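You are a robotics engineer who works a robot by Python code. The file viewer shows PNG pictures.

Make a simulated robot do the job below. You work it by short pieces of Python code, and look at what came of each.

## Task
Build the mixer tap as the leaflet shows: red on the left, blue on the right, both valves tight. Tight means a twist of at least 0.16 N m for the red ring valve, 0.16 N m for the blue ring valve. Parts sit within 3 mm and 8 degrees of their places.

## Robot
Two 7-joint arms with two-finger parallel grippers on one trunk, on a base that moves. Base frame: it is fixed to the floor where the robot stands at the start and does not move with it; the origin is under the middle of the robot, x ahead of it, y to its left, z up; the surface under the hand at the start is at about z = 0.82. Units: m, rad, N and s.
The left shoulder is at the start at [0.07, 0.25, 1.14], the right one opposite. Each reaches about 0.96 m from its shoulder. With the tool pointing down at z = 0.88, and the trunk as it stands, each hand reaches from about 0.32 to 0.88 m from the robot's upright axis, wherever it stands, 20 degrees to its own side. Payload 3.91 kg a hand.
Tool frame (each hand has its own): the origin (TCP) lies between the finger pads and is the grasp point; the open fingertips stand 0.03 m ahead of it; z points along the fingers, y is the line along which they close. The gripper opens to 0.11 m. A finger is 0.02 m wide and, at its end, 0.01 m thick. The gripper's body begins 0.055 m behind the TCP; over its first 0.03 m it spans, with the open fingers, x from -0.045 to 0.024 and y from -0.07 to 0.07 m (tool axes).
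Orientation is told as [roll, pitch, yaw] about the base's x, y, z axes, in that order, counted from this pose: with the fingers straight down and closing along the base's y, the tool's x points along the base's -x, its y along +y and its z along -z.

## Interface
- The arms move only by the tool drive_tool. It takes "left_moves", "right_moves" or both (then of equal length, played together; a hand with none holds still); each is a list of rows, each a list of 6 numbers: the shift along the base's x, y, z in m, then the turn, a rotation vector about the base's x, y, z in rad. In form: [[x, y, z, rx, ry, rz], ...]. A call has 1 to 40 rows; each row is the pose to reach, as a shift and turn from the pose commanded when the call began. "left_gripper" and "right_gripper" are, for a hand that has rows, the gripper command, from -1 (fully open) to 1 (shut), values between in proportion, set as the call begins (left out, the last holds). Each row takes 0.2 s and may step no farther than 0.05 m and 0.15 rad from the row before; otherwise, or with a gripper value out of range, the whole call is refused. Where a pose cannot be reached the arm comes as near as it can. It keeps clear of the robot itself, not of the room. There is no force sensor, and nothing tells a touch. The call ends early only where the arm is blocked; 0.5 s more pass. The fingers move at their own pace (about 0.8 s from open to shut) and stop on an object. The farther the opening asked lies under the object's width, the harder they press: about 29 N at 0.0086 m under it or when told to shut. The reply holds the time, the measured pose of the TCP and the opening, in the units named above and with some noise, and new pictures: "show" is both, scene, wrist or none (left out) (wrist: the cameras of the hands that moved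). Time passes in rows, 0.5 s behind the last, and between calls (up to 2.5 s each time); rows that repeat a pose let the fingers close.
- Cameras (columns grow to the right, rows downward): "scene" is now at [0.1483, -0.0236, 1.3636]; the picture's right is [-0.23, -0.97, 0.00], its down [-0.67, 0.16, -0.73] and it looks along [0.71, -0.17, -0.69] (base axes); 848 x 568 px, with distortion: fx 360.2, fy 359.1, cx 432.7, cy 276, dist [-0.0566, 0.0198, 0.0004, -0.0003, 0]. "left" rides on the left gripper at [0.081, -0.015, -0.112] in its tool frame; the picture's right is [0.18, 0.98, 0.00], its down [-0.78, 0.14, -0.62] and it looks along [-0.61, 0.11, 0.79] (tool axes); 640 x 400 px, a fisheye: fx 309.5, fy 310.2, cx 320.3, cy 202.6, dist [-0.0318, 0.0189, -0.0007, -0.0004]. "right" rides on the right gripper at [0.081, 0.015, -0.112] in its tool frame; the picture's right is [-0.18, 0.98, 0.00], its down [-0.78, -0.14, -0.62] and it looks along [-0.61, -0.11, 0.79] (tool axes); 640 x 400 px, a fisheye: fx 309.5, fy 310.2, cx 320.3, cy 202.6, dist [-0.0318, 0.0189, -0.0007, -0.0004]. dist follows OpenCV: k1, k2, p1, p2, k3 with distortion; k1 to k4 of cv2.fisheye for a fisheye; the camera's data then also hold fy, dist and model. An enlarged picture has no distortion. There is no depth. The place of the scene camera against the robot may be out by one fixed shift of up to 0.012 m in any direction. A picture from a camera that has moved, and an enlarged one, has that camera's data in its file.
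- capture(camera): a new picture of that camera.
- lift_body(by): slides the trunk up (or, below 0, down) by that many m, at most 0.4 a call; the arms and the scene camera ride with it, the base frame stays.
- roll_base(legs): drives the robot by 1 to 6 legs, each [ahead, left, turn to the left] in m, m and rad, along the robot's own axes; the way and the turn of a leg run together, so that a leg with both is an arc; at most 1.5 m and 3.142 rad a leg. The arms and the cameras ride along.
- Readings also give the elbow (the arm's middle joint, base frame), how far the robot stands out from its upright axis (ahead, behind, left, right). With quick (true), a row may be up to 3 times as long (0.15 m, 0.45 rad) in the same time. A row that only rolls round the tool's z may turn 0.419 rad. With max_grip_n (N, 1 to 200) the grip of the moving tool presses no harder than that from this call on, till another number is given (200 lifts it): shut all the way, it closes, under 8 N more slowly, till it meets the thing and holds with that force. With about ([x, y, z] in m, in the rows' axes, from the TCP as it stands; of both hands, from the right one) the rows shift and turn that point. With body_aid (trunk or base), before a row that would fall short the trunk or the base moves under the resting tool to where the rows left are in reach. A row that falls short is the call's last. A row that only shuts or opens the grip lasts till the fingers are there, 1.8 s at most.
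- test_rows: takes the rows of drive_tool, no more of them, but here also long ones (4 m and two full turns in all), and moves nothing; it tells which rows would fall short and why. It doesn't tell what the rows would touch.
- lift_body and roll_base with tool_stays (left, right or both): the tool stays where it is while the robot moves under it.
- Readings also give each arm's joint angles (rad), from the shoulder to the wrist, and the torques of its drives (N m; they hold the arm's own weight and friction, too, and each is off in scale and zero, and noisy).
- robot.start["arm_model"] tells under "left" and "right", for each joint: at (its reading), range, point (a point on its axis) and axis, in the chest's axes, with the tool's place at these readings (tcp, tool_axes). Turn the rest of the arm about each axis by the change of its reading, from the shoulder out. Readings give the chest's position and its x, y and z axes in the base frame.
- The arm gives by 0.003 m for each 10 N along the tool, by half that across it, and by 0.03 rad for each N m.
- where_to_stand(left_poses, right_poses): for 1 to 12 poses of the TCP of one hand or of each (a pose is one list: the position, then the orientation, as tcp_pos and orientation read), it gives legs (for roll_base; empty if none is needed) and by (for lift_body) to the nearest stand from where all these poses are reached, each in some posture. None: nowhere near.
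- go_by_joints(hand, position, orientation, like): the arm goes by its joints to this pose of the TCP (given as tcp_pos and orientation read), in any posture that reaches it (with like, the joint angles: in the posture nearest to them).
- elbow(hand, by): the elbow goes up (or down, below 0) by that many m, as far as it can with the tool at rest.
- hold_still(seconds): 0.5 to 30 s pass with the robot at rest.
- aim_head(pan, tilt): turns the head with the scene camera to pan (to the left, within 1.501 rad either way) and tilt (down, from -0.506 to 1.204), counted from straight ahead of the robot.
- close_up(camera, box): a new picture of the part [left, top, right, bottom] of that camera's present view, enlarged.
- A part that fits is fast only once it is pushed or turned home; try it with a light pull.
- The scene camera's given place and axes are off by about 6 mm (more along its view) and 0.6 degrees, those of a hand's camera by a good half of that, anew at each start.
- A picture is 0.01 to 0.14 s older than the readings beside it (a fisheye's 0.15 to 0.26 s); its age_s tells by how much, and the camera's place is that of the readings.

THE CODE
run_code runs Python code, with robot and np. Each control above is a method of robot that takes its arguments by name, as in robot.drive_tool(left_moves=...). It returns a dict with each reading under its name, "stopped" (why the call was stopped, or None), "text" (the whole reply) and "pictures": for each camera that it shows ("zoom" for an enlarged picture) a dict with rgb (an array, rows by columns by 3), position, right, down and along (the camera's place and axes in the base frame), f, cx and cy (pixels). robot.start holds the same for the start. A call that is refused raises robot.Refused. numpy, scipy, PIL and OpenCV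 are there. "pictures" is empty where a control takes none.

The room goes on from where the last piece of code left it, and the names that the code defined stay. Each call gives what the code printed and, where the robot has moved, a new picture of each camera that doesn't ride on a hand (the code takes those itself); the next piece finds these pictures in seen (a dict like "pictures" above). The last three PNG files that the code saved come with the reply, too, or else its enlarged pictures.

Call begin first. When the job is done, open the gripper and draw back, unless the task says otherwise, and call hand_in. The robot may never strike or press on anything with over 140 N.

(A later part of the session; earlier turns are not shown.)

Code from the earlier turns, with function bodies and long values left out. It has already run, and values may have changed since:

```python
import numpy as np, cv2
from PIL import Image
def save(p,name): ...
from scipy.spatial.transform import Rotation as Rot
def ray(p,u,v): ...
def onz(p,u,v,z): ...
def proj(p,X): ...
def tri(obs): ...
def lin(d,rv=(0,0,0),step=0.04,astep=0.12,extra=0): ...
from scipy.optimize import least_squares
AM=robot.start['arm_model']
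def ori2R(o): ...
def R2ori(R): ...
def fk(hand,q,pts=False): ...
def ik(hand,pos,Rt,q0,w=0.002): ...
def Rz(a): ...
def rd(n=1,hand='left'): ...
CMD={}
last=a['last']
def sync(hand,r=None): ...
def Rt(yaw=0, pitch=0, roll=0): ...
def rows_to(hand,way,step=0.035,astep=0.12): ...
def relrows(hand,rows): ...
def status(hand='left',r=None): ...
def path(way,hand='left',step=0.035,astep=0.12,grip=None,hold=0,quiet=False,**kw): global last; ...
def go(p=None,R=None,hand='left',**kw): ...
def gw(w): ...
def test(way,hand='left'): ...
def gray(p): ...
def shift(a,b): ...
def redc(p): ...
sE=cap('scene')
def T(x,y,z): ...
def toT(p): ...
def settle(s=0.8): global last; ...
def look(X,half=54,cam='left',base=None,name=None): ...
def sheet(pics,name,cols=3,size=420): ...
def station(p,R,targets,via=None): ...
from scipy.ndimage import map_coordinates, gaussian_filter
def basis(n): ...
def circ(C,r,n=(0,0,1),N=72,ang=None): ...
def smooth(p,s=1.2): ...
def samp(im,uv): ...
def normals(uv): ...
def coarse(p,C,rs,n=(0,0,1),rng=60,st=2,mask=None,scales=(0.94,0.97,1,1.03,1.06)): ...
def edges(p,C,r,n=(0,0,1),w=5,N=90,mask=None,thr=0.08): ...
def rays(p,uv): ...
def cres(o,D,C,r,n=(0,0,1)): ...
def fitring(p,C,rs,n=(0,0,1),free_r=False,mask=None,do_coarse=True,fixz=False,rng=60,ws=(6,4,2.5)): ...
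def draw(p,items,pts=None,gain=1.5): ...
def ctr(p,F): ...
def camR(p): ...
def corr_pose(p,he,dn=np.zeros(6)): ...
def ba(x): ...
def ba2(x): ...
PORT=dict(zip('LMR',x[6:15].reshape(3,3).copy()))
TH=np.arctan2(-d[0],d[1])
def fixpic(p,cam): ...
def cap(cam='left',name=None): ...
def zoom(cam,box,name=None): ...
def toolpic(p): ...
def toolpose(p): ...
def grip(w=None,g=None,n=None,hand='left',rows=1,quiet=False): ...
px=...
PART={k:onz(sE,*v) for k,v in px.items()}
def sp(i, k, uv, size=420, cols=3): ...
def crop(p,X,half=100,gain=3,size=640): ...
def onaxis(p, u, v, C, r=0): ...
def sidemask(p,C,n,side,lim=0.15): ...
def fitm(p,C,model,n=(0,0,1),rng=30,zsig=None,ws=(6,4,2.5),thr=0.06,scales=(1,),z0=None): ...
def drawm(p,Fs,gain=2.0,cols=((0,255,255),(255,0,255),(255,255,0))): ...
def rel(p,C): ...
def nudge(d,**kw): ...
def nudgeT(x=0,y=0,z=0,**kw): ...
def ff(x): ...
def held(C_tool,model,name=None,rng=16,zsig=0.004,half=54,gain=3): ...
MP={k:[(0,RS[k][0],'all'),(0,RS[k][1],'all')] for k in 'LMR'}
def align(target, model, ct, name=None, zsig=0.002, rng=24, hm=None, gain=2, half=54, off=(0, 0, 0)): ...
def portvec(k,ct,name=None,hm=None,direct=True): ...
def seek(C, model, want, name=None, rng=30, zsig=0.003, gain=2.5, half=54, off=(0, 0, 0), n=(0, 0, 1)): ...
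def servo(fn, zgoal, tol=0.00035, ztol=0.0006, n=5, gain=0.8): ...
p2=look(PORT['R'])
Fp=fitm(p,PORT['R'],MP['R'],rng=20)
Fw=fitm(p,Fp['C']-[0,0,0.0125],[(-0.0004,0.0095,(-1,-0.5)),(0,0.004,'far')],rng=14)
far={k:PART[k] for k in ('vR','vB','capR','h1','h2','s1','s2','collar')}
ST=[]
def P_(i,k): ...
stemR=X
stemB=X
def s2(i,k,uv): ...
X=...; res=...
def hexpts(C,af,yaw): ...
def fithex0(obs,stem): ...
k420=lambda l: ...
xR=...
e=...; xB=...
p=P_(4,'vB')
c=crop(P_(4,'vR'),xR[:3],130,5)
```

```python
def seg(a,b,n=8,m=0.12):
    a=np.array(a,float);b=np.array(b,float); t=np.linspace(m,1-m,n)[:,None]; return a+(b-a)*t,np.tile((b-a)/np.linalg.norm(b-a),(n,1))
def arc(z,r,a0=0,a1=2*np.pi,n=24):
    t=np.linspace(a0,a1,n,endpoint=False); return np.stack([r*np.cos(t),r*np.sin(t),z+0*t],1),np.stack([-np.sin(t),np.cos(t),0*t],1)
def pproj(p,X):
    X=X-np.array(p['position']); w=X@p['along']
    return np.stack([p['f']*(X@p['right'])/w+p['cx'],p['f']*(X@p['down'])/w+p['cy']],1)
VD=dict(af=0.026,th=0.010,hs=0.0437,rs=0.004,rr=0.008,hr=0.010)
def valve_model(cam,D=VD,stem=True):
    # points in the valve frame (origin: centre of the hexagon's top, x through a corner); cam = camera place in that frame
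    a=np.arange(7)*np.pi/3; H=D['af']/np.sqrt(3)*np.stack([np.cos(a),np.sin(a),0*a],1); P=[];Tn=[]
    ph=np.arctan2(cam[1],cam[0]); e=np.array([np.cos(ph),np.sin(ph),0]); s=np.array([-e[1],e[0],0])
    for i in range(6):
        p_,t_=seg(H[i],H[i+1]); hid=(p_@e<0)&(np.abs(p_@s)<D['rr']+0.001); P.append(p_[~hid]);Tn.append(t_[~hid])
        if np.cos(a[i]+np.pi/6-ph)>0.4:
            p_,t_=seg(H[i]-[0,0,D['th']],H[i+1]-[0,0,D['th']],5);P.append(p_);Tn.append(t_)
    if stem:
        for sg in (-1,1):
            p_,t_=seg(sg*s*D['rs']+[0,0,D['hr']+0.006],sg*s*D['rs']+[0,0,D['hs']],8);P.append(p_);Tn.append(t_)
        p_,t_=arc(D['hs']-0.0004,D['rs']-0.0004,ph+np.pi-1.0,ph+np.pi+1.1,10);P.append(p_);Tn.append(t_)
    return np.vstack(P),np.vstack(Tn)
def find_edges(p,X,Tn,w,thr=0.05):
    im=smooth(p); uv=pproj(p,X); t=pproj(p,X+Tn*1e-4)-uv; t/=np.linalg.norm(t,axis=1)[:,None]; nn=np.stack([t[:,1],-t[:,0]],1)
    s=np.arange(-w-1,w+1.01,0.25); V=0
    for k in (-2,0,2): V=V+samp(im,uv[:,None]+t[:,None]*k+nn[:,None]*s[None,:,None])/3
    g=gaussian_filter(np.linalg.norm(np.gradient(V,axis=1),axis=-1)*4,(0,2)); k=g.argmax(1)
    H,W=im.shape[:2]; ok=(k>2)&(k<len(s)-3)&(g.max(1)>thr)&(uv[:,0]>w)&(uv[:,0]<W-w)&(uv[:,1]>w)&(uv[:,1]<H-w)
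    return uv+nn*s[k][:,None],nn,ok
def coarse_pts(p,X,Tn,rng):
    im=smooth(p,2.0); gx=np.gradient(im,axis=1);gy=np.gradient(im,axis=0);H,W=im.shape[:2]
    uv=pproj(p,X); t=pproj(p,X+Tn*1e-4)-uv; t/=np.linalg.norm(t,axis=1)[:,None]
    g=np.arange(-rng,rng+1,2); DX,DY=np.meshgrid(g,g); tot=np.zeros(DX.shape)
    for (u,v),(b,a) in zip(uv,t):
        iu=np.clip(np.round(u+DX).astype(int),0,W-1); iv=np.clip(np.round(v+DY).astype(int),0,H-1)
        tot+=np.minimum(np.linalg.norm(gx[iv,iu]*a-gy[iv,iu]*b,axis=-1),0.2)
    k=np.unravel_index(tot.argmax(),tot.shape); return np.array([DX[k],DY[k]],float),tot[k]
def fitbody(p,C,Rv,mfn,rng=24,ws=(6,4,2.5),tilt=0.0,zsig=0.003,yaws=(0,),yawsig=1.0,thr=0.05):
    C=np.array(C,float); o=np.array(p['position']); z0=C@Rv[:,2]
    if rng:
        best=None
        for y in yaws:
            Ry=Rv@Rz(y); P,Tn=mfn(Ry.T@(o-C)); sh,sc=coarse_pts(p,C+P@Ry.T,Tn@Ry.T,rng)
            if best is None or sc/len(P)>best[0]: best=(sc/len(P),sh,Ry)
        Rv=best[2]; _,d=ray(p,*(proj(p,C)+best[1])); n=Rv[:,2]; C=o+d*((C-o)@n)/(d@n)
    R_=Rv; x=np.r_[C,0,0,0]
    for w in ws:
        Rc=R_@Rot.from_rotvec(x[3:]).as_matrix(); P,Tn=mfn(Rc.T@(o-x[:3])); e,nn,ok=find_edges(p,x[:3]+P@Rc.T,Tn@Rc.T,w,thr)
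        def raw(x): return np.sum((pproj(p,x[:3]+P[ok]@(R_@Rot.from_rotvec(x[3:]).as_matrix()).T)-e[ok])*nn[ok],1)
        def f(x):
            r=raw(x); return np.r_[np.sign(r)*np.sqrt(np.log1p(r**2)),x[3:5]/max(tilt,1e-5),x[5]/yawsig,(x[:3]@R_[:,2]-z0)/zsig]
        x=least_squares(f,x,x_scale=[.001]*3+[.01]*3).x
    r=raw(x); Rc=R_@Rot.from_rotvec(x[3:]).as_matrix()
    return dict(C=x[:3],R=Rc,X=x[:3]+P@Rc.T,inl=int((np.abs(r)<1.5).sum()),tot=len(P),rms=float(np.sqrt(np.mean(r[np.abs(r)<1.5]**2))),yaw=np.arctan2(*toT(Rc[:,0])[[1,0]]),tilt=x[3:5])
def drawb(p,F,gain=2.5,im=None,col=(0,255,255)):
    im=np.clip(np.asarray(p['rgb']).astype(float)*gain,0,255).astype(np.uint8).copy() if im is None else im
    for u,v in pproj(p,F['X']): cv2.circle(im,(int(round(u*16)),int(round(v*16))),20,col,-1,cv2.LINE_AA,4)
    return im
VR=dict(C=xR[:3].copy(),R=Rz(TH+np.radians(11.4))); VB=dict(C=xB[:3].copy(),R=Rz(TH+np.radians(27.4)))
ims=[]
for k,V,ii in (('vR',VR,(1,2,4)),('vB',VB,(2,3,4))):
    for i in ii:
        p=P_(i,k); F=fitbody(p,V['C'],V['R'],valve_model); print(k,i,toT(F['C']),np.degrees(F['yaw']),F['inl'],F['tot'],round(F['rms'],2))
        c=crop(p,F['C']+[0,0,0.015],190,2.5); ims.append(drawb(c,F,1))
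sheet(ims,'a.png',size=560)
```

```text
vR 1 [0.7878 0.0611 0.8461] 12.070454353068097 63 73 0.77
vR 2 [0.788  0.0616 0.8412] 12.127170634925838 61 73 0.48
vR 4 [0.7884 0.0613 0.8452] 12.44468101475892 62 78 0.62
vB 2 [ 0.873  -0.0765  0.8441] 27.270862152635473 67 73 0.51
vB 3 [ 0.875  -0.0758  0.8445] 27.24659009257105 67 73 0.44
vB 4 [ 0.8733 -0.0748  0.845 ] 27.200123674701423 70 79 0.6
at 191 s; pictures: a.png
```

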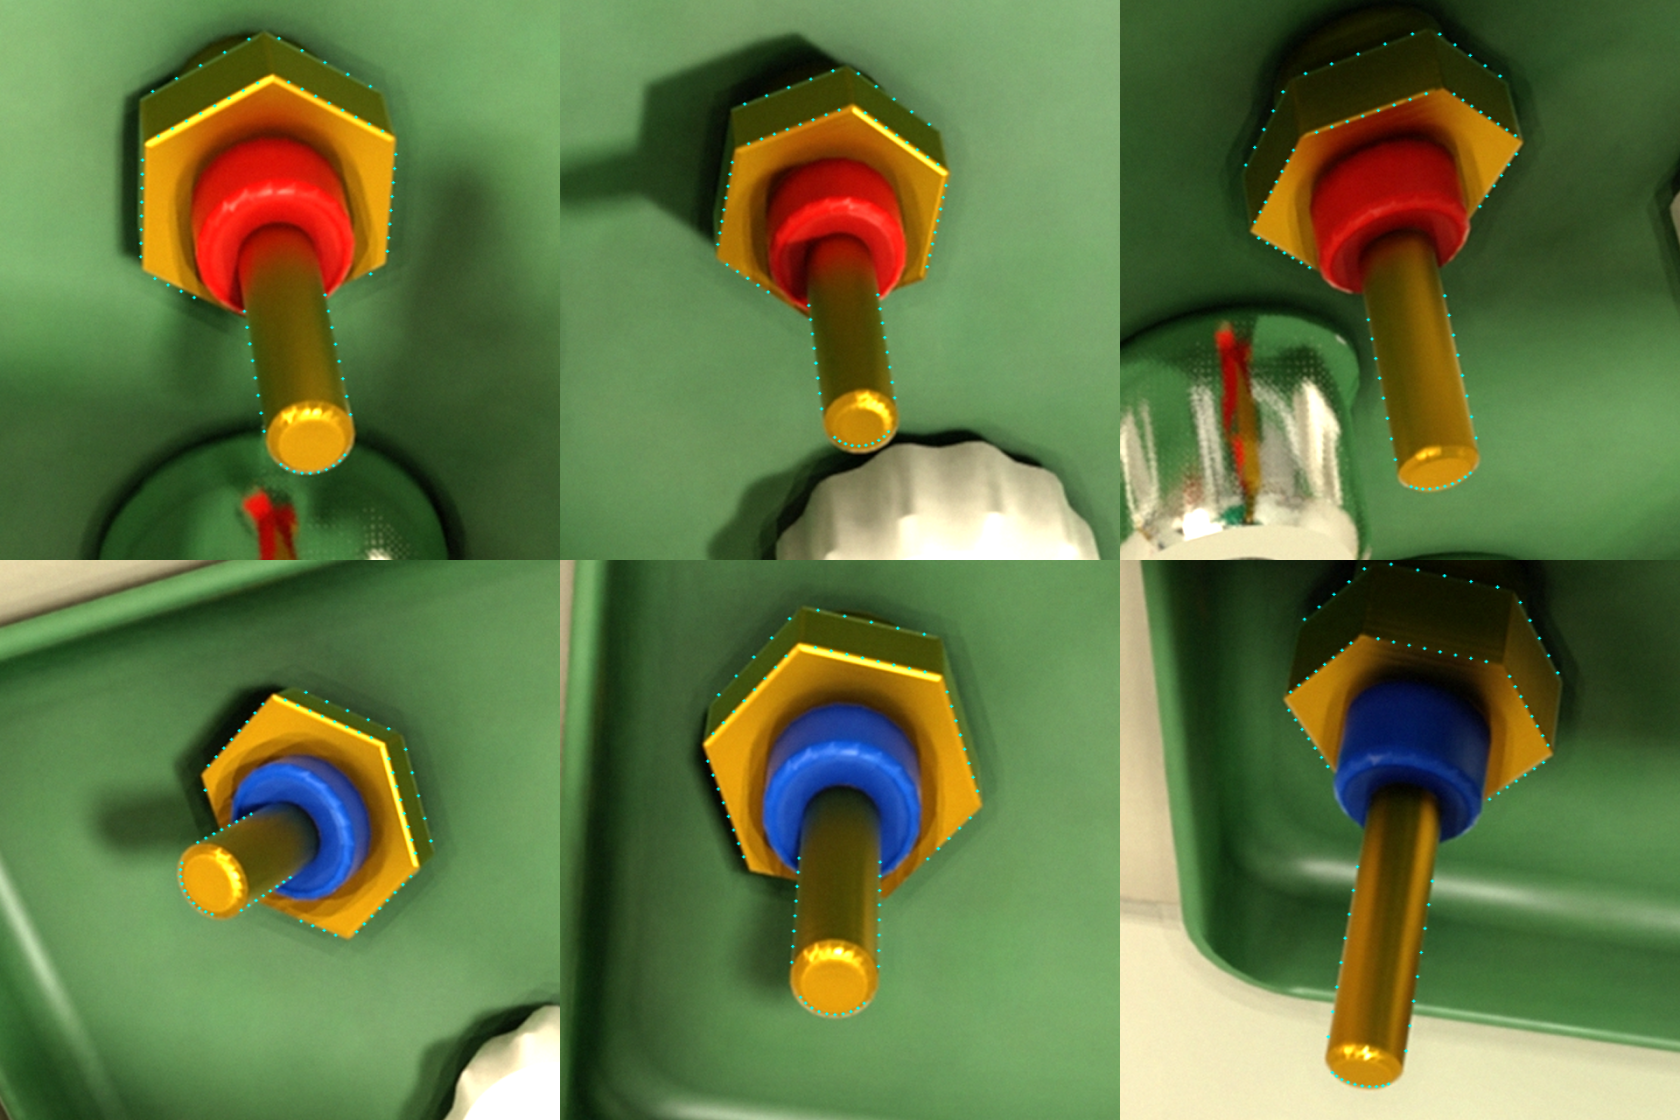

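```python
VD['hs']=0.0435
VR=dict(C=T(0.7884,0.0614,0.8442),R=Rz(TH+np.radians(12.2))); VB=dict(C=T(0.874,-0.0757,0.8442),R=Rz(TH+np.radians(27.2)))
def seekv(V,want,name=None,rng=30,tilt=0.0,gain=2.5,yaws=(0,),half=60):
    p=look(V['C']+V['R'][:,2]*0.012,half=half); F=fitbody(p,V['C'],V['R'],valve_model,rng=rng,tilt=tilt,yaws=yaws); t,R=toolpose(p); ct=R.T@(F['C']-t); Rrel=R.T@F['R']
    ry=(np.degrees(np.arctan2(-Rrel[1,0],Rrel[0,0]))+30)%60-30
    print('valve T',toT(F['C']),'yawT',round(np.degrees(F['yaw']),1),'inl',F['inl'],F['tot'],round(F['rms'],2),'in tool',np.round(ct*1000,2),'rel yaw',round(ry,1),'axis',np.round(Rrel[:,2],3))
    if name: Image.fromarray(drawb(p,F,gain)).save(name)
    F['ct']=ct;F['Rrel']=Rrel;F['ry']=ry
    return CMD['left'][1]@(ct-np.array(want)),F,p
WV=np.array([-0.0004,0.0003,0.0225])
path([(T(0.78,-0.02,0.98),Rt(np.radians(12.2))),(VR['C']+[0,0,0.11],None)],grip=gw(0.040)); 
go(VR['C']+[0,0,0.085]); settle()
d,F,p=seekv(VR,WV); VR['C']=F['C']
nudge(d+[0,0,0.018],step=0.015); settle()
d,F,p=seekv(VR,WV,'a.png'); VR['C']=F['C']
```

```text
left t=192.6 pos=[ 0.7851 -0.0745  0.9547] err_mm=[-2.   1.3  0.5] rerr=[-0.004  0.004 -0.   ] w=0.0818 q=[1.332, 1.428, -1.543, 1.637, -1.614, 1.363, -2.264] tq=[18.12, 5.41, 8.03, -0.22, -0.16, 0.12, 0.15] chest_z=1.2413 
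left t=193.7 pos=[ 0.7848 -0.0737  0.9284] err_mm=[-2.3  2.1 -0.8] rerr=[ 0.002  0.003 -0.   ] w=0.0649 q=[1.29, 1.415, -1.559, 1.623, -1.63, 1.309, -2.26] tq=[17.62, 5.99, 8.04, -0.73, -0.08, 0.2, 0.11] chest_z=1.2408 
valve T [0.7888 0.0613 0.8445] yawT 12.3 inl 61 72 0.67 in tool [-2.49 -2.35 84.6 ] rel yaw 0.2 axis [ 0.004  0.001 -1.   ]
left t=196.2 pos=[ 0.7888 -0.076   0.8834] err_mm=[-0.5  2.4 -1.7] rerr=[ 0.002  0.004 -0.   ] w=0.0398 q=[1.22, 1.365, -1.592, 1.557, -1.639, 1.208, -2.272] tq=[19.41, 8.69, 7.79, -0.31, -0.22, 0.07, 0.2] chest_z=1.2444 
valve T [0.7894 0.0613 0.8447] yawT 12.5 inl 51 73 0.49 in tool [ 1.65 -0.6  40.77] rel yaw 0.3 axis [ 0.005  0.    -1.   ]
at 197 s; pictures: scene, a.png
```

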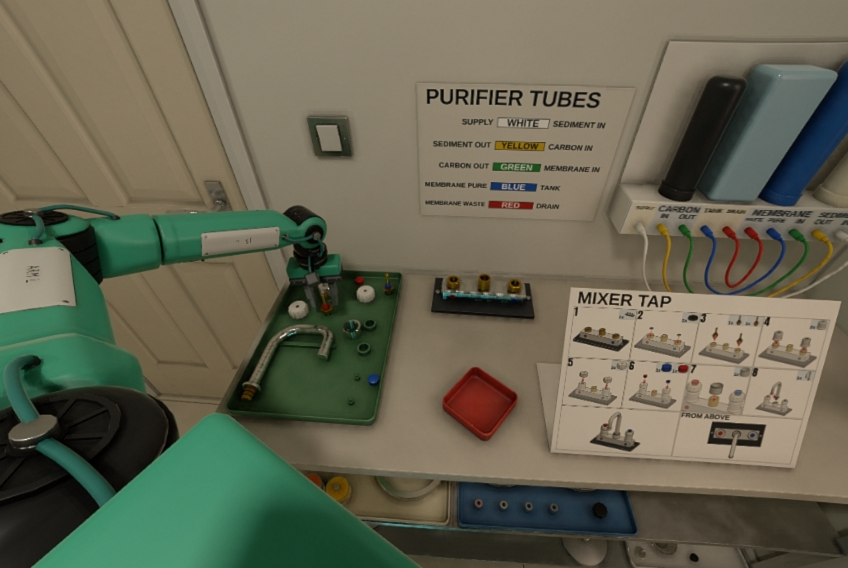

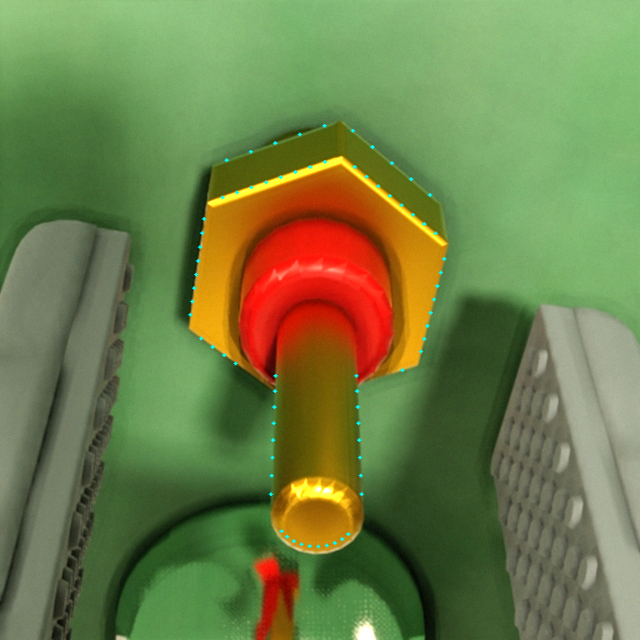

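```python
tests=[(p,VR)]+[(P_(i,'vR'),VR) for i in (1,4)]+[(P_(i,'vB'),VB) for i in (3,4)]
Fs=[fitbody(q,V['C'],V['R'],lambda c:valve_model(c,stem=False)) for q,V in tests]
print([ (toT(F['C']),F['inl'],F['tot']) for F in Fs])
for rs in (0.0038,0.0039,0.004):
    for hs in (0.0435,0.044,0.0445,0.045):
        D=dict(VD,rs=rs,hs=hs); G=[fitbody(q,F['C'],F['R'],lambda c:valve_model(c,D),rng=0,ws=(4,2.5)) for (q,V),F in zip(tests,Fs)]
        print(rs,hs,[g['inl'] for g in G],np.round([g['rms'] for g in G],2),np.round([(g['C'][2]-F['C'][2])*1000 for g,F in zip(G,Fs)],1))
```

```text
[(array([0.7894, 0.0612, 0.8447]), 39, 47), (array([0.7888, 0.0616, 0.8438]), 43, 47), (array([0.7889, 0.0618, 0.8444]), 44, 52), (array([ 0.8752, -0.0758,  0.8439]), 44, 47), (array([ 0.8747, -0.0749,  0.8438]), 47, 53)]
0.0038 0.0435 [45, 55, 56, 67, 58] [0.43 0.42 0.42 0.79 0.39] [0.1 0.1 0.2 2.3 0.1]
0.0038 0.044 [44, 61, 66, 61, 69] [0.44 0.63 0.49 0.4  0.45] [0.2 2.4 0.8 0.9 1. ]
0.0038 0.0445 [47, 65, 67, 62, 69] [0.54 0.52 0.46 0.39 0.38] [ 0.8  1.1 -0.3 -0.1 -0.3]
0.0038 0.045 [53, 65, 73, 61, 71] [0.47 0.49 0.76 0.54 0.7 ] [ 0.1 -0.  -1.5 -1.1 -1.6]
0.0039 0.0435 [53, 56, 58, 68, 62] [0.71 0.41 0.54 0.58 0.44] [0.  0.2 0.7 1.6 0.3]
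0.0039 0.044 [61, 65, 66, 69, 72] [0.75 0.67 0.48 0.46 0.47] [0.5 1.9 0.5 0.4 0.7]
0.0039 0.0445 [61, 68, 66, 69, 69] [0.79 0.49 0.5  0.48 0.38] [ 0.6  0.6 -0.5 -0.7 -0.5]
0.0039 0.045 [61, 69, 69, 69, 68] [0.68 0.52 0.78 0.68 0.63] [-0.1 -0.5 -1.7 -1.7 -1.8]
0.004 0.0435 [50, 55, 56, 68, 61] [0.52 0.49 0.56 0.54 0.41] [ 0.2 -0.1  1.   1.   0.2]
0.004 0.044 [51, 65, 62, 69, 70] [0.52 0.67 0.46 0.41 0.43] [ 0.1  1.5  0.4 -0.1  0.5]
0.004 0.0445 [59, 65, 64, 69, 70] [0.53 0.5  0.53 0.5  0.46] [ 0.4  0.3 -0.7 -1.3 -0.7]
0.004 0.045 [61, 68, 63, 65, 68] [0.61 0.55 0.71 0.65 0.66] [-0.4 -0.9 -1.9 -2.5 -2. ]
at 197 s; pictures: none, as the robot has not moved
```

```python
VD.update(rs=0.00392,hs=0.0444)
def seekv(V,want,name=None,rng=30,tilt=0.0,gain=2.5,yaws=(0,),half=60,stem=False):
    p=look(V['C']+V['R'][:,2]*0.012,half=half); F=fitbody(p,V['C'],V['R'],lambda c:valve_model(c,stem=stem),rng=rng,tilt=tilt,yaws=yaws); t,R=toolpose(p); ct=R.T@(F['C']-t); Rrel=R.T@F['R']
    ry=(np.degrees(np.arctan2(-Rrel[1,0],Rrel[0,0]))+30)%60-30
    print('valve T',toT(F['C']),'yawT',round(np.degrees(F['yaw']),1),'inl',F['inl'],F['tot'],round(F['rms'],2),'in tool',np.round(ct*1000,2),'rel yaw',round(ry,1),'axis',np.round(Rrel[:,2],3))
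    if name: Image.fromarray(drawb(p,F,gain)).save(name)
    F['ct']=ct;F['Rrel']=Rrel;F['ry']=ry
    return CMD['left'][1]@(ct-np.array(want)),F,p
nudge(d*[.7,.7,1],step=0.008); settle()
d=servo(lambda:seekv(VR,WV)[0],0,tol=0.0007,ztol=0.0008,gain=0.5)
d,F,p=seekv(VR,WV,'a.png')
```

```text
left t=197.9 pos=[ 0.7882 -0.0776  0.8657] err_mm=[ 0.3  1.5 -1.1] rerr=[ 0.002  0.004 -0.   ] w=0.0398 q=[1.192, 1.347, -1.6, 1.539, -1.646, 1.171, -2.267] tq=[18.31, 8.22, 7.5, -0.58, -0.16, 0.06, 0.12] chest_z=1.2444 
valve T [0.7883 0.061  0.8442] yawT 12.3 inl 41 47 0.55 in tool [ 1.04  1.43 21.46] rel yaw 0.3 axis [ 0.004  0.002 -1.   ]
valve T [0.7896 0.0609 0.8443] yawT 12.4 inl 42 47 0.54 in tool [ 0.21  1.2  22.3 ] rel yaw 0.3 axis [ 0.003  0.002 -1.   ]
valve T [0.7885 0.0612 0.8444] yawT 12.3 inl 42 47 0.5 in tool [-0.7   0.94 22.13] rel yaw 0.2 axis [ 0.006  0.001 -1.   ]
valve T [0.7892 0.0611 0.8439] yawT 12.3 inl 43 47 0.43 in tool [-0.98 -0.26 23.16] rel yaw 0.1 axis [ 0.004  0.001 -1.   ]
valve T [0.7882 0.0619 0.8443] yawT 12.3 inl 43 47 0.44 in tool [-0.91  0.62 22.71] rel yaw 0.2 axis [ 0.005  0.001 -1.   ]
left t=203.9 pos=[ 0.786  -0.077   0.8674] err_mm=[-1.3  1.1  0.1] rerr=[ 0.002  0.004 -0.   ] w=0.0398 q=[1.192, 1.351, -1.6, 1.546, -1.646, 1.171, -2.265] tq=[19.13, 9.34, 7.72, -0.42, -0.14, 0.14, 0.18] chest_z=1.2444 
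valve T [0.7882 0.0619 0.8443] yawT 12.3 inl 43 47 0.46 in tool [-0.92  0.62 22.74] rel yaw 0.2 axis [ 0.005  0.001 -1.   ]
at 204 s; pictures: scene, a.png
```

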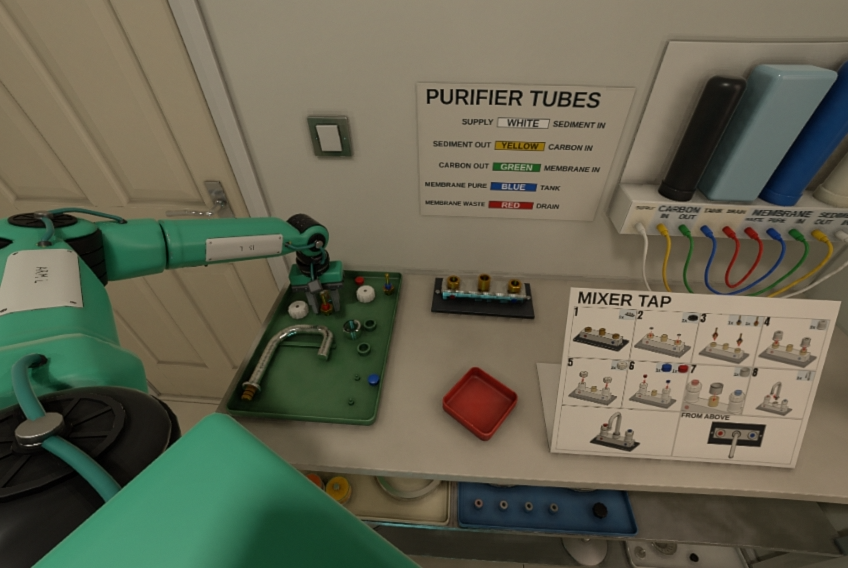

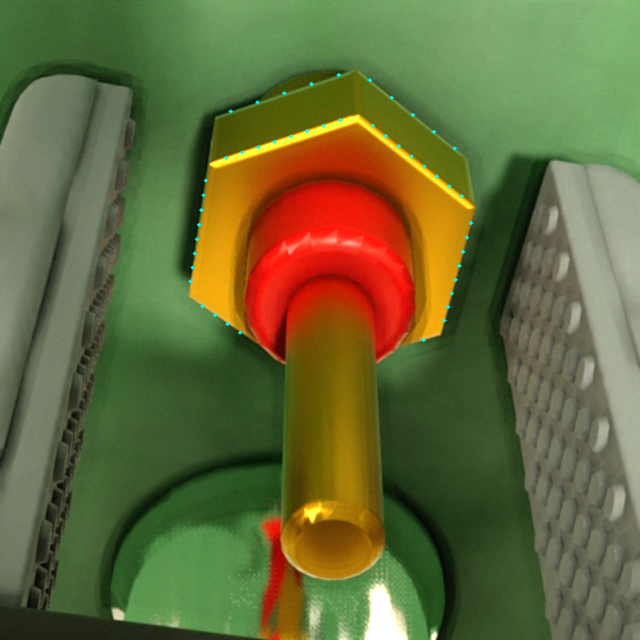

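```python
F0=F
def heldv(ct,Rrel,name=None,tilt=0.03,rng=16):
    b=cap(); t,R=toolpose(b); return seekv(dict(C=t+R@ct,R=R@Rrel),ct,name,rng=rng,tilt=tilt,stem=True)[1]
grip(g=1,n=12); settle(1.2); grip(g=1,n=28); settle()
F=heldv(F0['ct'],F0['Rrel'])
nudge([0,0,0.03],step=0.008); nudge([0,0,0.07]); settle()
F=heldv(F['ct'],F['Rrel'],'a.png'); status()
F2=heldv(F['ct'],F['Rrel'],tilt=0)
```

```text
left t=204.9 pos=[ 0.7861 -0.0761  0.8669] err_mm=[-1.2  2.  -0.4] rerr=[-0.     0.003 -0.   ] w=0.0287 q=[1.19, 1.354, -1.6, 1.55, -1.648, 1.169, -2.264] tq=[19.58, 9.65, 7.93, -0.59, -0.12, 0.16, 0.11] chest_z=1.2444 
left t=206.7 pos=[ 0.7864 -0.0758  0.8667] err_mm=[-0.9  2.3 -0.6] rerr=[-0.     0.003 -0.   ] w=0.0282 q=[1.19, 1.353, -1.599, 1.548, -1.646, 1.168, -2.265] tq=[19.07, 8.9, 7.85, -0.32, -0.22, 0.15, 0.18] chest_z=1.2444 
valve T [0.7894 0.0614 0.8443] yawT 12.3 inl 59 73 0.46 in tool [-1.49  0.19 22.34] rel yaw 0.2 axis [ 0.    -0.001 -1.   ]
left t=208.7 pos=[ 0.7863 -0.076   0.8972] err_mm=[-1.   2.1 -0.1] rerr=[-0.     0.003 -0.   ] w=0.0282 q=[1.225, 1.381, -1.569, 1.581, -1.642, 1.234, -2.262] tq=[18.9, 7.71, 8.05, -0.77, -0.11, 0.09, 0.1] chest_z=1.2444 
left t=209.6 pos=[ 0.7836 -0.0767  0.9696] err_mm=[-3.7  1.4  2.3] rerr=[-0.     0.003 -0.   ] w=0.0282 q=[1.306, 1.429, -1.487, 1.648, -1.62, 1.395, -2.257] tq=[17.41, 5.98, 8.02, -0.65, -0.12, 0.17, 0.09] chest_z=1.2443 
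valve T [0.7875 0.0599 0.9476] yawT 12.2 inl 49 73 0.58 in tool [-0.75  0.34 21.14] rel yaw 0.1 axis [ 0.007 -0.008 -1.   ]
left t=210.4 pos=[ 0.784  -0.0763  0.9695] err_mm=[-3.3  1.8  2.2] rerr=[-0.     0.003 -0.   ] w=0.0282 q=[1.306, 1.429, -1.487, 1.646, -1.62, 1.395, -2.257] tq=[18.35, 6.76, 8.49, -0.25, -0.16, 0.13, 0.16] chest_z=1.2444 
valve T [0.7876 0.0599 0.9476] yawT 12.3 inl 48 73 0.58 in tool [-0.78  0.33 21.17] rel yaw 0.1 axis [ 0.007 -0.008 -1.   ]
at 210 s; pictures: scene, a.png
```

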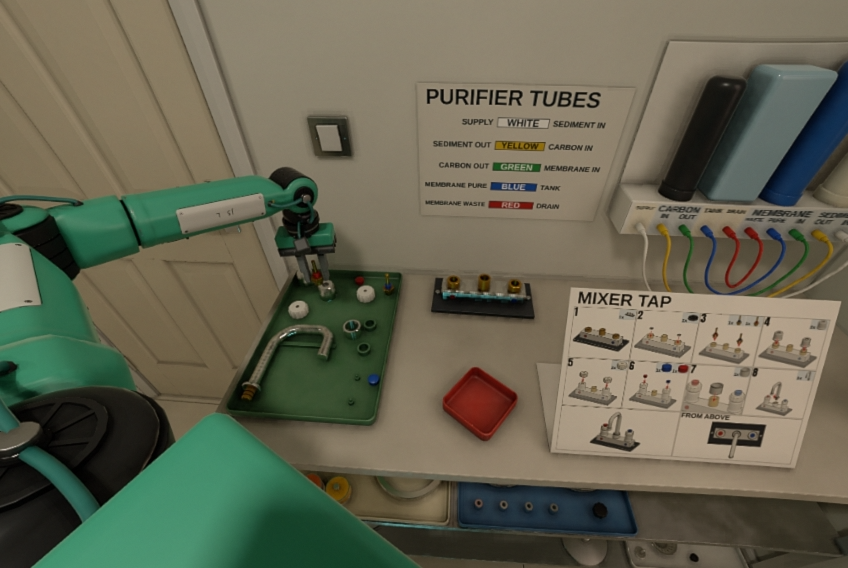

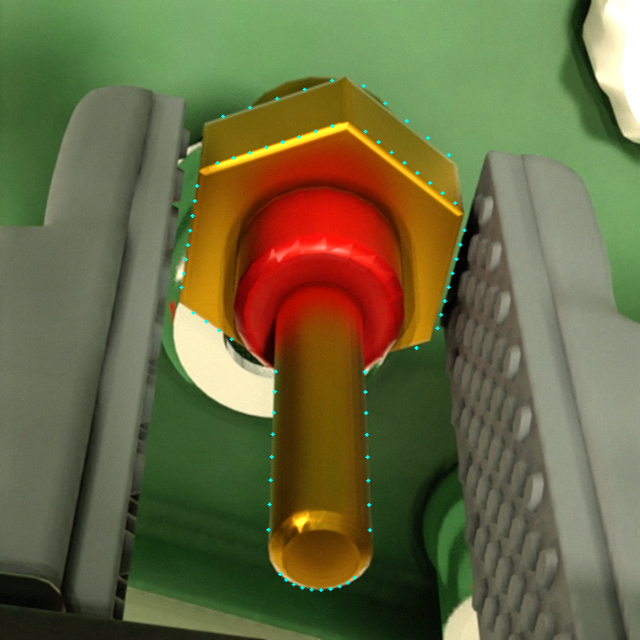

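```python
path([(T(0.80,-0.1,0.99),Rt()),(PORT['L']+[0,0,0.11],None),(PORT['L']+[0,0,0.075],None)]); settle()
b=cap(); t,R=toolpose(b); G=seekv(dict(C=t+R@np.array([-0.0012,0.00025,0.022]),R=R@F0['Rrel']),WV,'a.png',rng=12)[1]
sc=cap('scene'); q=look(PORT['L']+[0,0,0.03],half=70,cam='scene',base=sc); save(crop(q,PORT['L']+[0,0,0.03],130,2),'b.png')
d=portvec('L',G['ct']+[0,0,0.0215],'c.png')
```

```text
left t=213.0 pos=[ 0.8217 -0.3861  0.9586] err_mm=[-0.3  2.2  1.7] rerr=[-0.004 -0.     0.004] w=0.0282 q=[1.379, 0.731, -1.491, 1.201, -1.688, 1.468, -2.217] tq=[35.94, 2.41, 7.85, 0.47, -0.28, 0.06, 0.18] chest_z=1.2484 
valve T [ 0.8758 -0.2396  0.9381] yawT 0.1 inl 26 47 0.42 in tool [-0.8   0.43 21.31] rel yaw -0.1 axis [ 0.005  0.001 -1.   ]
viaM [  0.15  -0.92 -34.54] (166) direct [  0.13  -0.93 -34.55] (136/148)
at 214 s; pictures: scene, a.png, b.png, c.png
```

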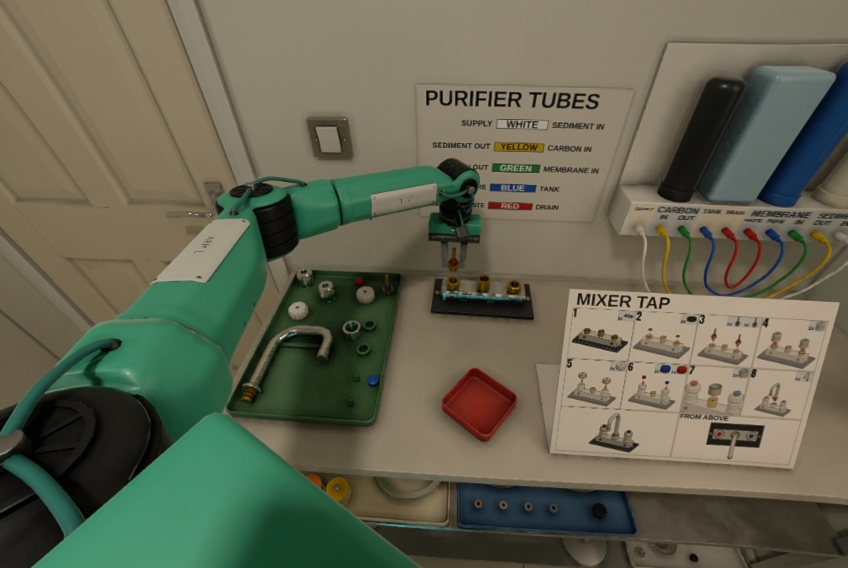

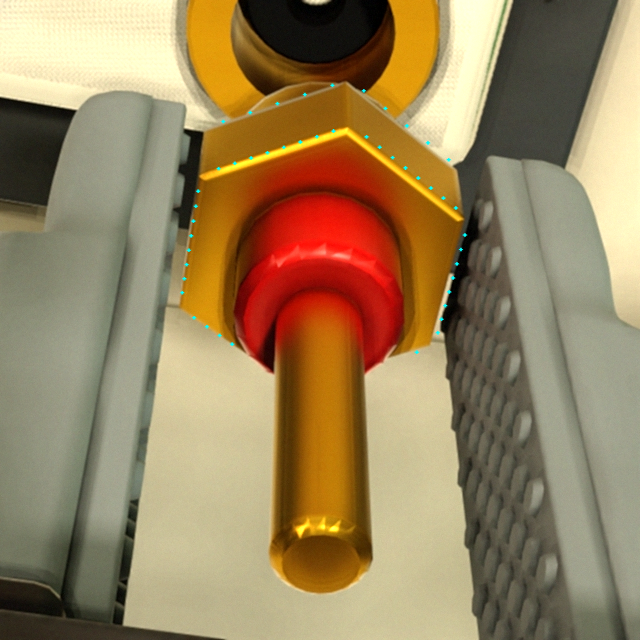

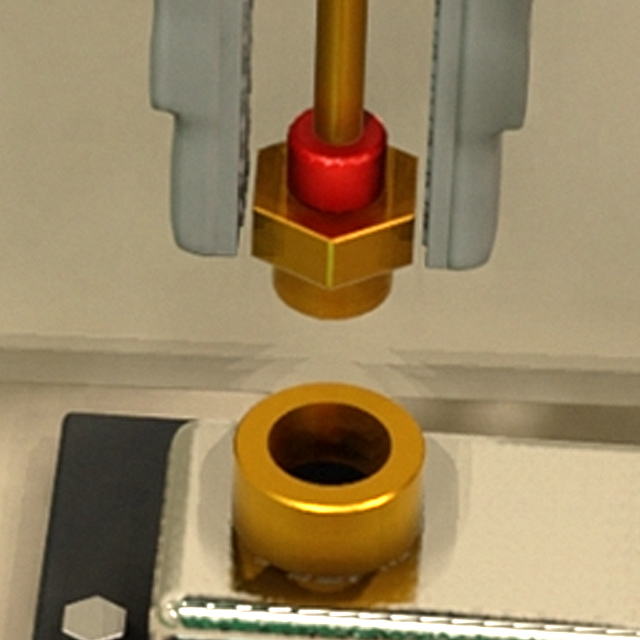

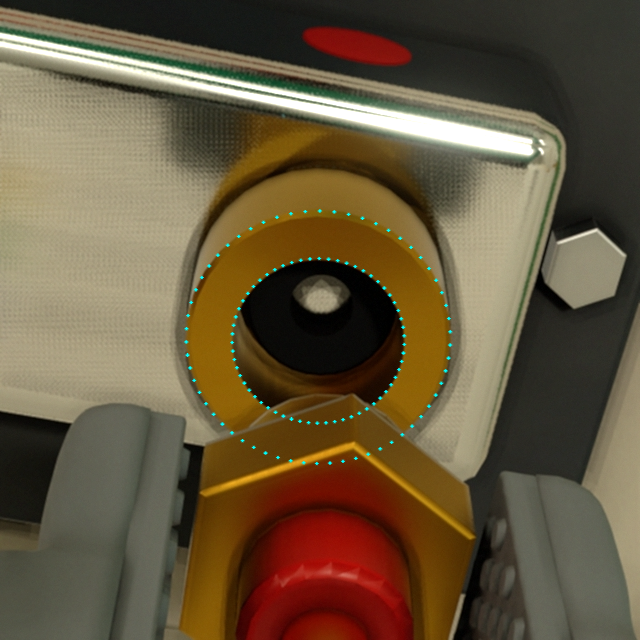

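```python
def heldv2(ct,Rrel,name=None,stem=False):
    b=cap(); t,R=toolpose(b); C=t+R@ct; Rv=R@Rrel; p=look(C+Rv[:,2]*0.012,half=60,base=b); t,R=toolpose(p); out=[]
    for dx in (-0.0004,0,0.0004):
        for dz in (-0.0006,0,0.0006):
            F=fitbody(p,C+R@[dx,0,dz],Rv,lambda c:valve_model(c,stem=stem),rng=0,ws=(2.5,2,2),thr=0.03,tilt=0.02 if stem else 0); out.append(F)
    out.sort(key=lambda F:(-F['inl'],F['rms']))
    for F in out[:3]: print('  ',np.round(R.T@(F['C']-t)*1000,2),F['inl'],F['tot'],round(F['rms'],2),np.round((R.T@F['R'])[:,2],3))
    F=out[0];F['ct']=R.T@(F['C']-t);F['Rrel']=R.T@F['R']
    if name: Image.fromarray(drawb(p,F,2)).save(name)
    return F
G=heldv2(np.array([-0.0013,0.0002,0.0225]),F0['Rrel'],'a.png')
G2=heldv2(G['ct'],G['Rrel'],'b.png',stem=True)
```

```text
[-2.31  0.37 23.84] 42 47 0.8 [ 0.005  0.001 -1.   ]
   [-2.27  0.36 23.77] 41 47 0.75 [ 0.005  0.001 -1.   ]
   [-2.33  0.38 23.88] 40 47 0.73 [ 0.005  0.001 -1.   ]
   [-2.48  0.43 24.13] 57 73 0.74 [ 0.012  0.003 -1.   ]
   [-2.2   0.39 23.65] 56 73 0.67 [-0.005  0.006 -1.   ]
   [-2.47  0.42 24.11] 56 73 0.71 [ 0.012  0.002 -1.   ]
at 214 s; pictures: a.png, b.png
```

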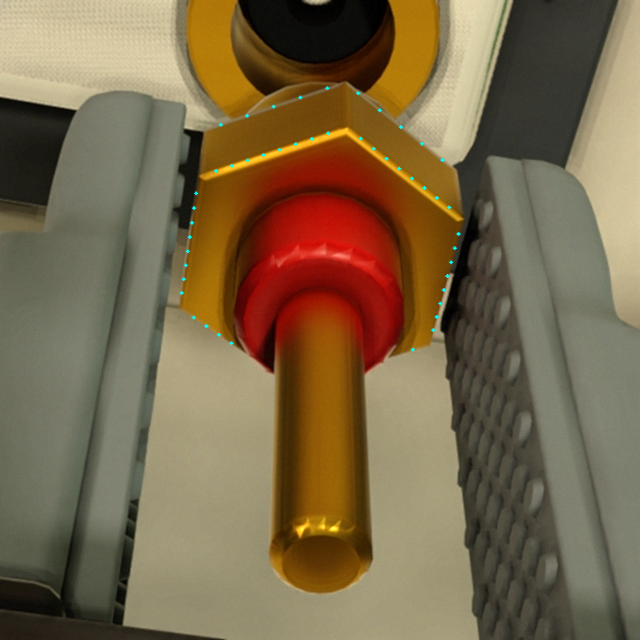

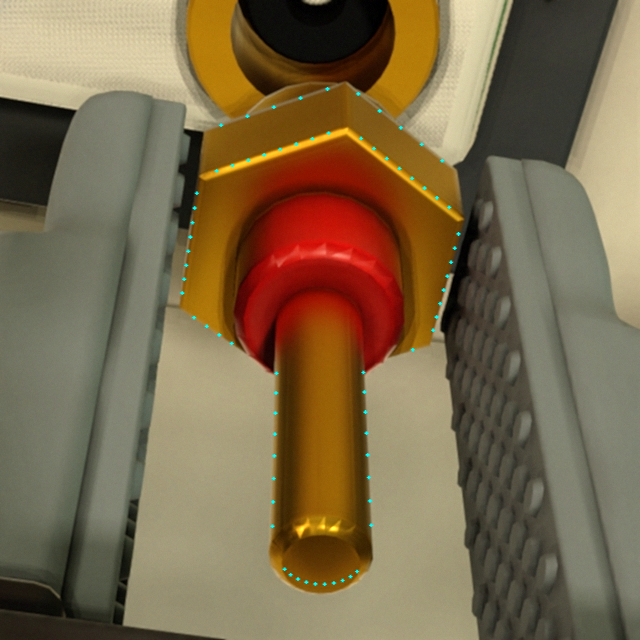

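```python
CV=np.array([-0.0015,0.0003,0.0225]); CVb=CV+[0,0,0.0217]
fnL=lambda:portvec('L',CVb,direct=False)
d=servo(fnL,0.005,n=3,gain=0.6,tol=0.0008,ztol=0.001)
d=servo(fnL,0.0015,n=8,gain=0.5,tol=0.0004)
def headshot(X,name=None,half=130,gain=2):
    sc=cap('scene'); q=look(X,half=70,cam='scene',base=sc); c=crop(q,X,half,gain)
    if name: save(c,name)
    return c
c=headshot(PORT['L']+[0,0,0.01],'a.png',90)
d=portvec('L',CVb,'b.png',direct=False)
```

```text
viaM [ -0.55  -0.79 -33.14] (166)
viaM [ 0.2  -0.24 -3.04] (173)
viaM [-0.99  0.29 -3.78] (171)
viaM [ 0.25 -1.21 -4.31] (169)
left t=218.3 pos=[ 0.8197 -0.3867  0.9311] err_mm=[-1.4  1.9  0.5] rerr=[-0.002 -0.001  0.004] w=0.0282 q=[1.34, 0.719, -1.497, 1.178, -1.702, 1.426, -2.224] tq=[35.95, 2.13, 7.63, 0.25, -0.14, 0.12, 0.14] chest_z=1.2478 
viaM [ 0.25 -1.2  -4.31] (169)
viaM [-0.61  0.49 -1.52] (172)
viaM [-0.57  0.44 -1.65] (172)
viaM [-0.67  0.02 -2.18] (170)
viaM [-0.63  0.08 -2.18] (170)
viaM [ 0.32  0.23 -1.68] (171)
left t=224.7 pos=[ 0.8187 -0.3887  0.9287] err_mm=[-1.3 -0.2  1.6] rerr=[-0.002 -0.001  0.004] w=0.0282 q=[1.337, 0.716, -1.499, 1.175, -1.703, 1.422, -2.224] tq=[36.13, 2.38, 7.49, 0.22, -0.17, 0.12, 0.16] chest_z=1.2478 
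viaM [ 0.33  0.22 -1.7 ] (172)
at 225 s; pictures: scene, a.png, b.png
```

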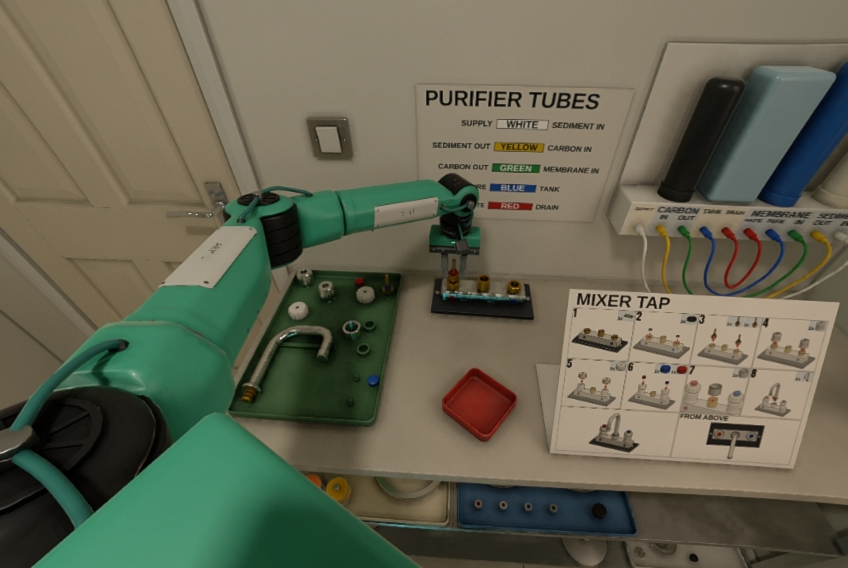

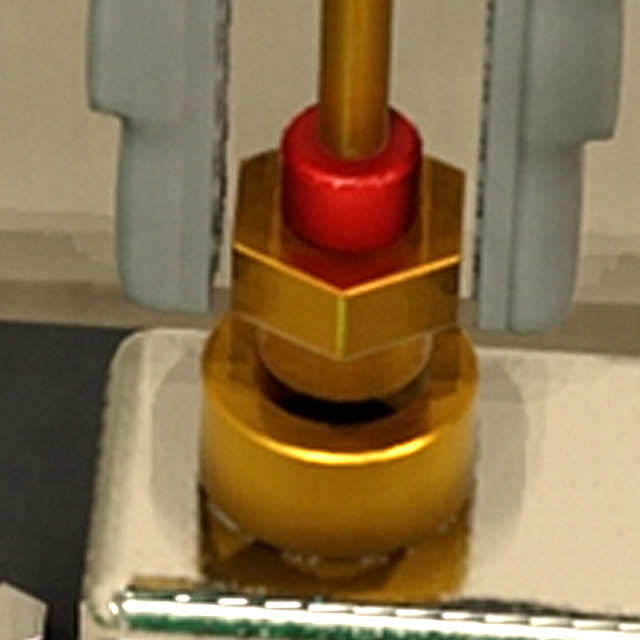

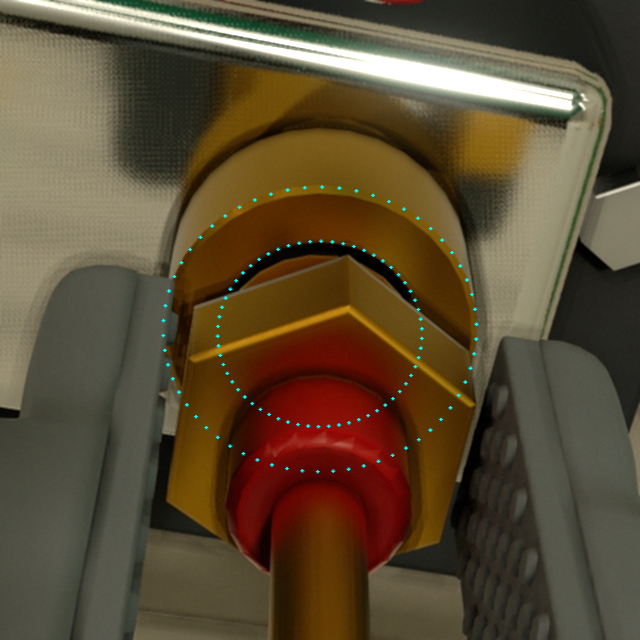

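```python
def tq(n=3):
    global last
    a=[]
    for i in range(n): last=robot.hold_still(seconds=0.5); a.append(last['left_joint torques'])
    return np.mean(a,0)
def jac(q):
    pos,R,P=fk('left',q,True); m=AM['left']; J=np.zeros((6,7))
    for i in range(7):
        dq=np.array(q,float); dq[i]+=1e-5; p2,R2=fk('left',dq); J[:3,i]=(p2-pos)/1e-5; J[3:,i]=Rot.from_matrix(R2@R.T).as_rotvec()/1e-5
    return J
def fz(t,t0):
    J=jac(last['left_joint angles']); Rc=np.array(last['chest axes']).T
    F=np.linalg.lstsq(J[:3].T[:4],-(t-t0)[:4],rcond=None)[0]; return np.round(toT(Rc@F),1)   # force on the hand, table frame
t0=tq()
for i in range(4):
    nudge(d*[.4,.4,0]+[0,0,-0.0015],quiet=True); t=tq(2); d=fnL(); print('   cmd z',round(CMD['left'][0][2],4),'tq',t,'F',fz(t,t0))
    if fz(t,t0)[2]>7: break
c=headshot(PORT['L']+[0,0,0.01],'a.png',90)
d=portvec('L',CVb,'b.png',direct=False)
```

```text
viaM [ 0.43 -0.25  0.08] (172)
   cmd z 0.9256 tq [36.225  2.36   7.605  0.11  -0.165  0.13   0.15 ] F [-1.2  0.7  0.6]
viaM [ 0.18 -0.02  2.47] (174)
   cmd z 0.9241 tq [35.74   2.57   7.655  0.495 -0.07   0.15   0.145] F [ 1.  -0.2 -0.1]
viaM [-0.37  0.3   3.8 ] (173)
   cmd z 0.9226 tq [35.175  2.     7.52   0.94   0.2    0.19   0.145] F [2.2 0.2 0.3]
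viaM [-0.42 -0.24  5.12] (174)
   cmd z 0.9211 tq [34.225  2.98   7.005  1.12   0.295  0.62   0.15 ] F [ 5.1 -2.1 -0.1]
viaM [-0.43 -0.24  5.13] (174)
at 232 s; pictures: scene, a.png, b.png
```

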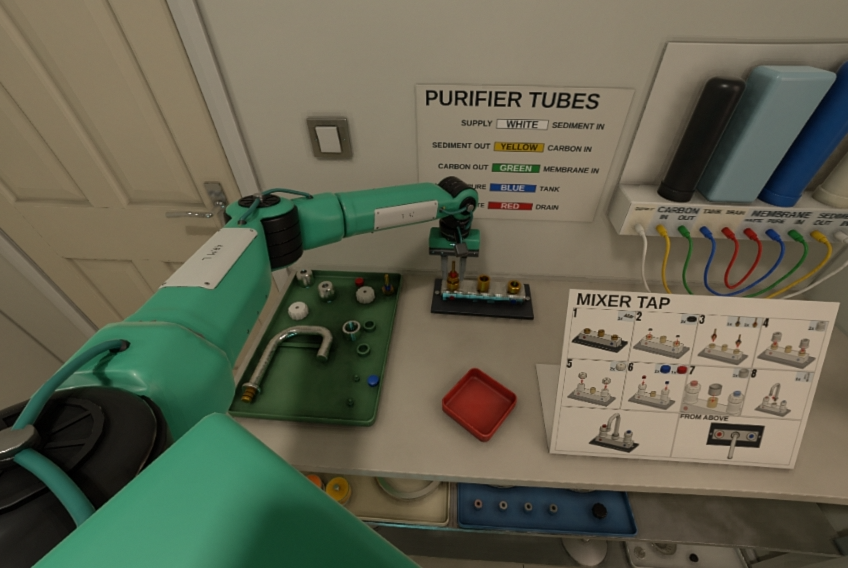

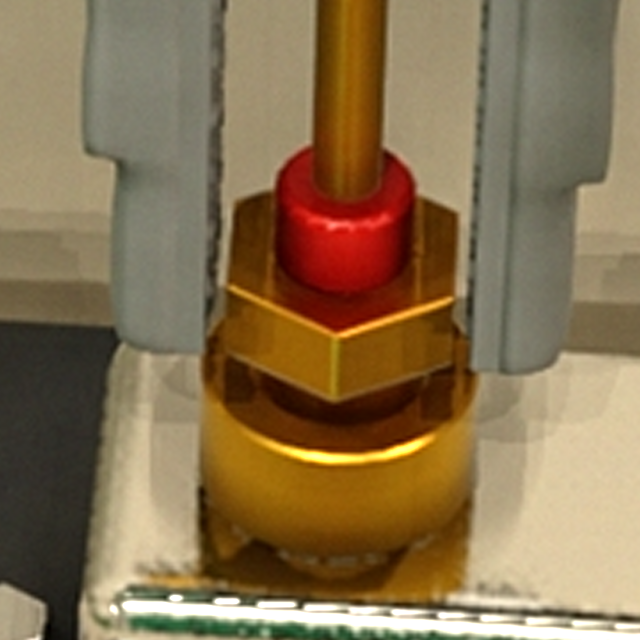

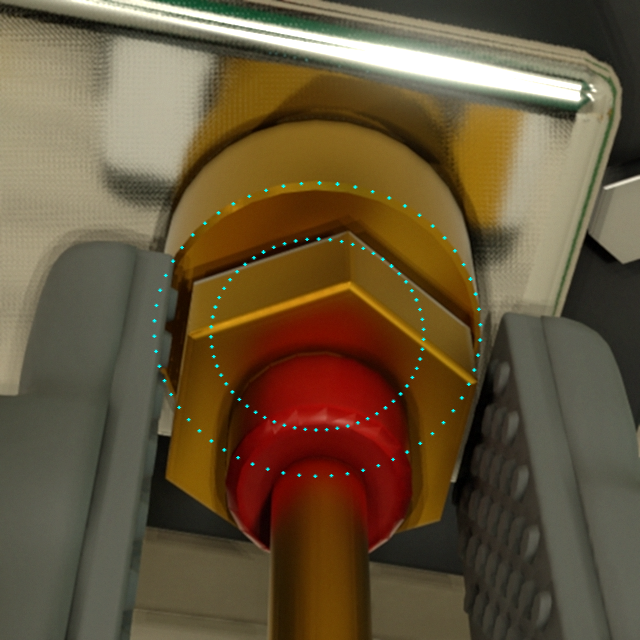

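```python
SIG=np.array([0.5,0.7,0.2,0.35,0.08,0.06,0.04])
def fz(t,t0,tip=0.04):
    q=last['left_joint angles']; J=jac(q); pos,R=fk('left',q); r=R[:,2]*tip
    Jv=J[:3]+np.cross(J[3:].T,r).T
    Rc=np.array(last['chest axes']).T
    F=np.linalg.lstsq((Jv.T/SIG[:,None])[:6],(-(t-t0)/SIG)[:6],rcond=None)[0]; return np.round(toT(Rc@F),1)
print(fz(t,t0))
for i in range(4):
    f=fz(t,t0); nudge(T(f[0],f[1],0)*0.00012+[0,0,-0.0012],quiet=True); t=tq(2); d=fnL(); print('   cmd z',round(CMD['left'][0][2],4),'tq',t,'F',fz(t,t0))
    if fz(t,t0)[2]>5: break
c=headshot(PORT['L']+[0,0,0.01],'a.png',90)
d=portvec('L',CVb,'b.png',direct=False)
```

```text
[ 2.9 -0.4  0.7]
viaM [-0.75 -0.08  6.78] (175)
   cmd z 0.9199 tq [34.34   1.52   7.265  1.235  0.49   0.385  0.18 ] F [3.  0.9 0.8]
viaM [-0.74 -0.08  6.78] (175)
   cmd z 0.9187 tq [32.965  2.33   6.57   0.135 -0.05   0.28   0.135] F [ 0.8 -0.1  3.3]
viaM [-0.75 -0.07  6.8 ] (175)
   cmd z 0.9175 tq [31.505  2.19   6.045  0.14  -0.035  0.245  0.135] F [0.8 0.1 5.2]
viaM [-0.74 -0.08  6.78] (175)
at 237 s; pictures: scene, a.png, b.png
```

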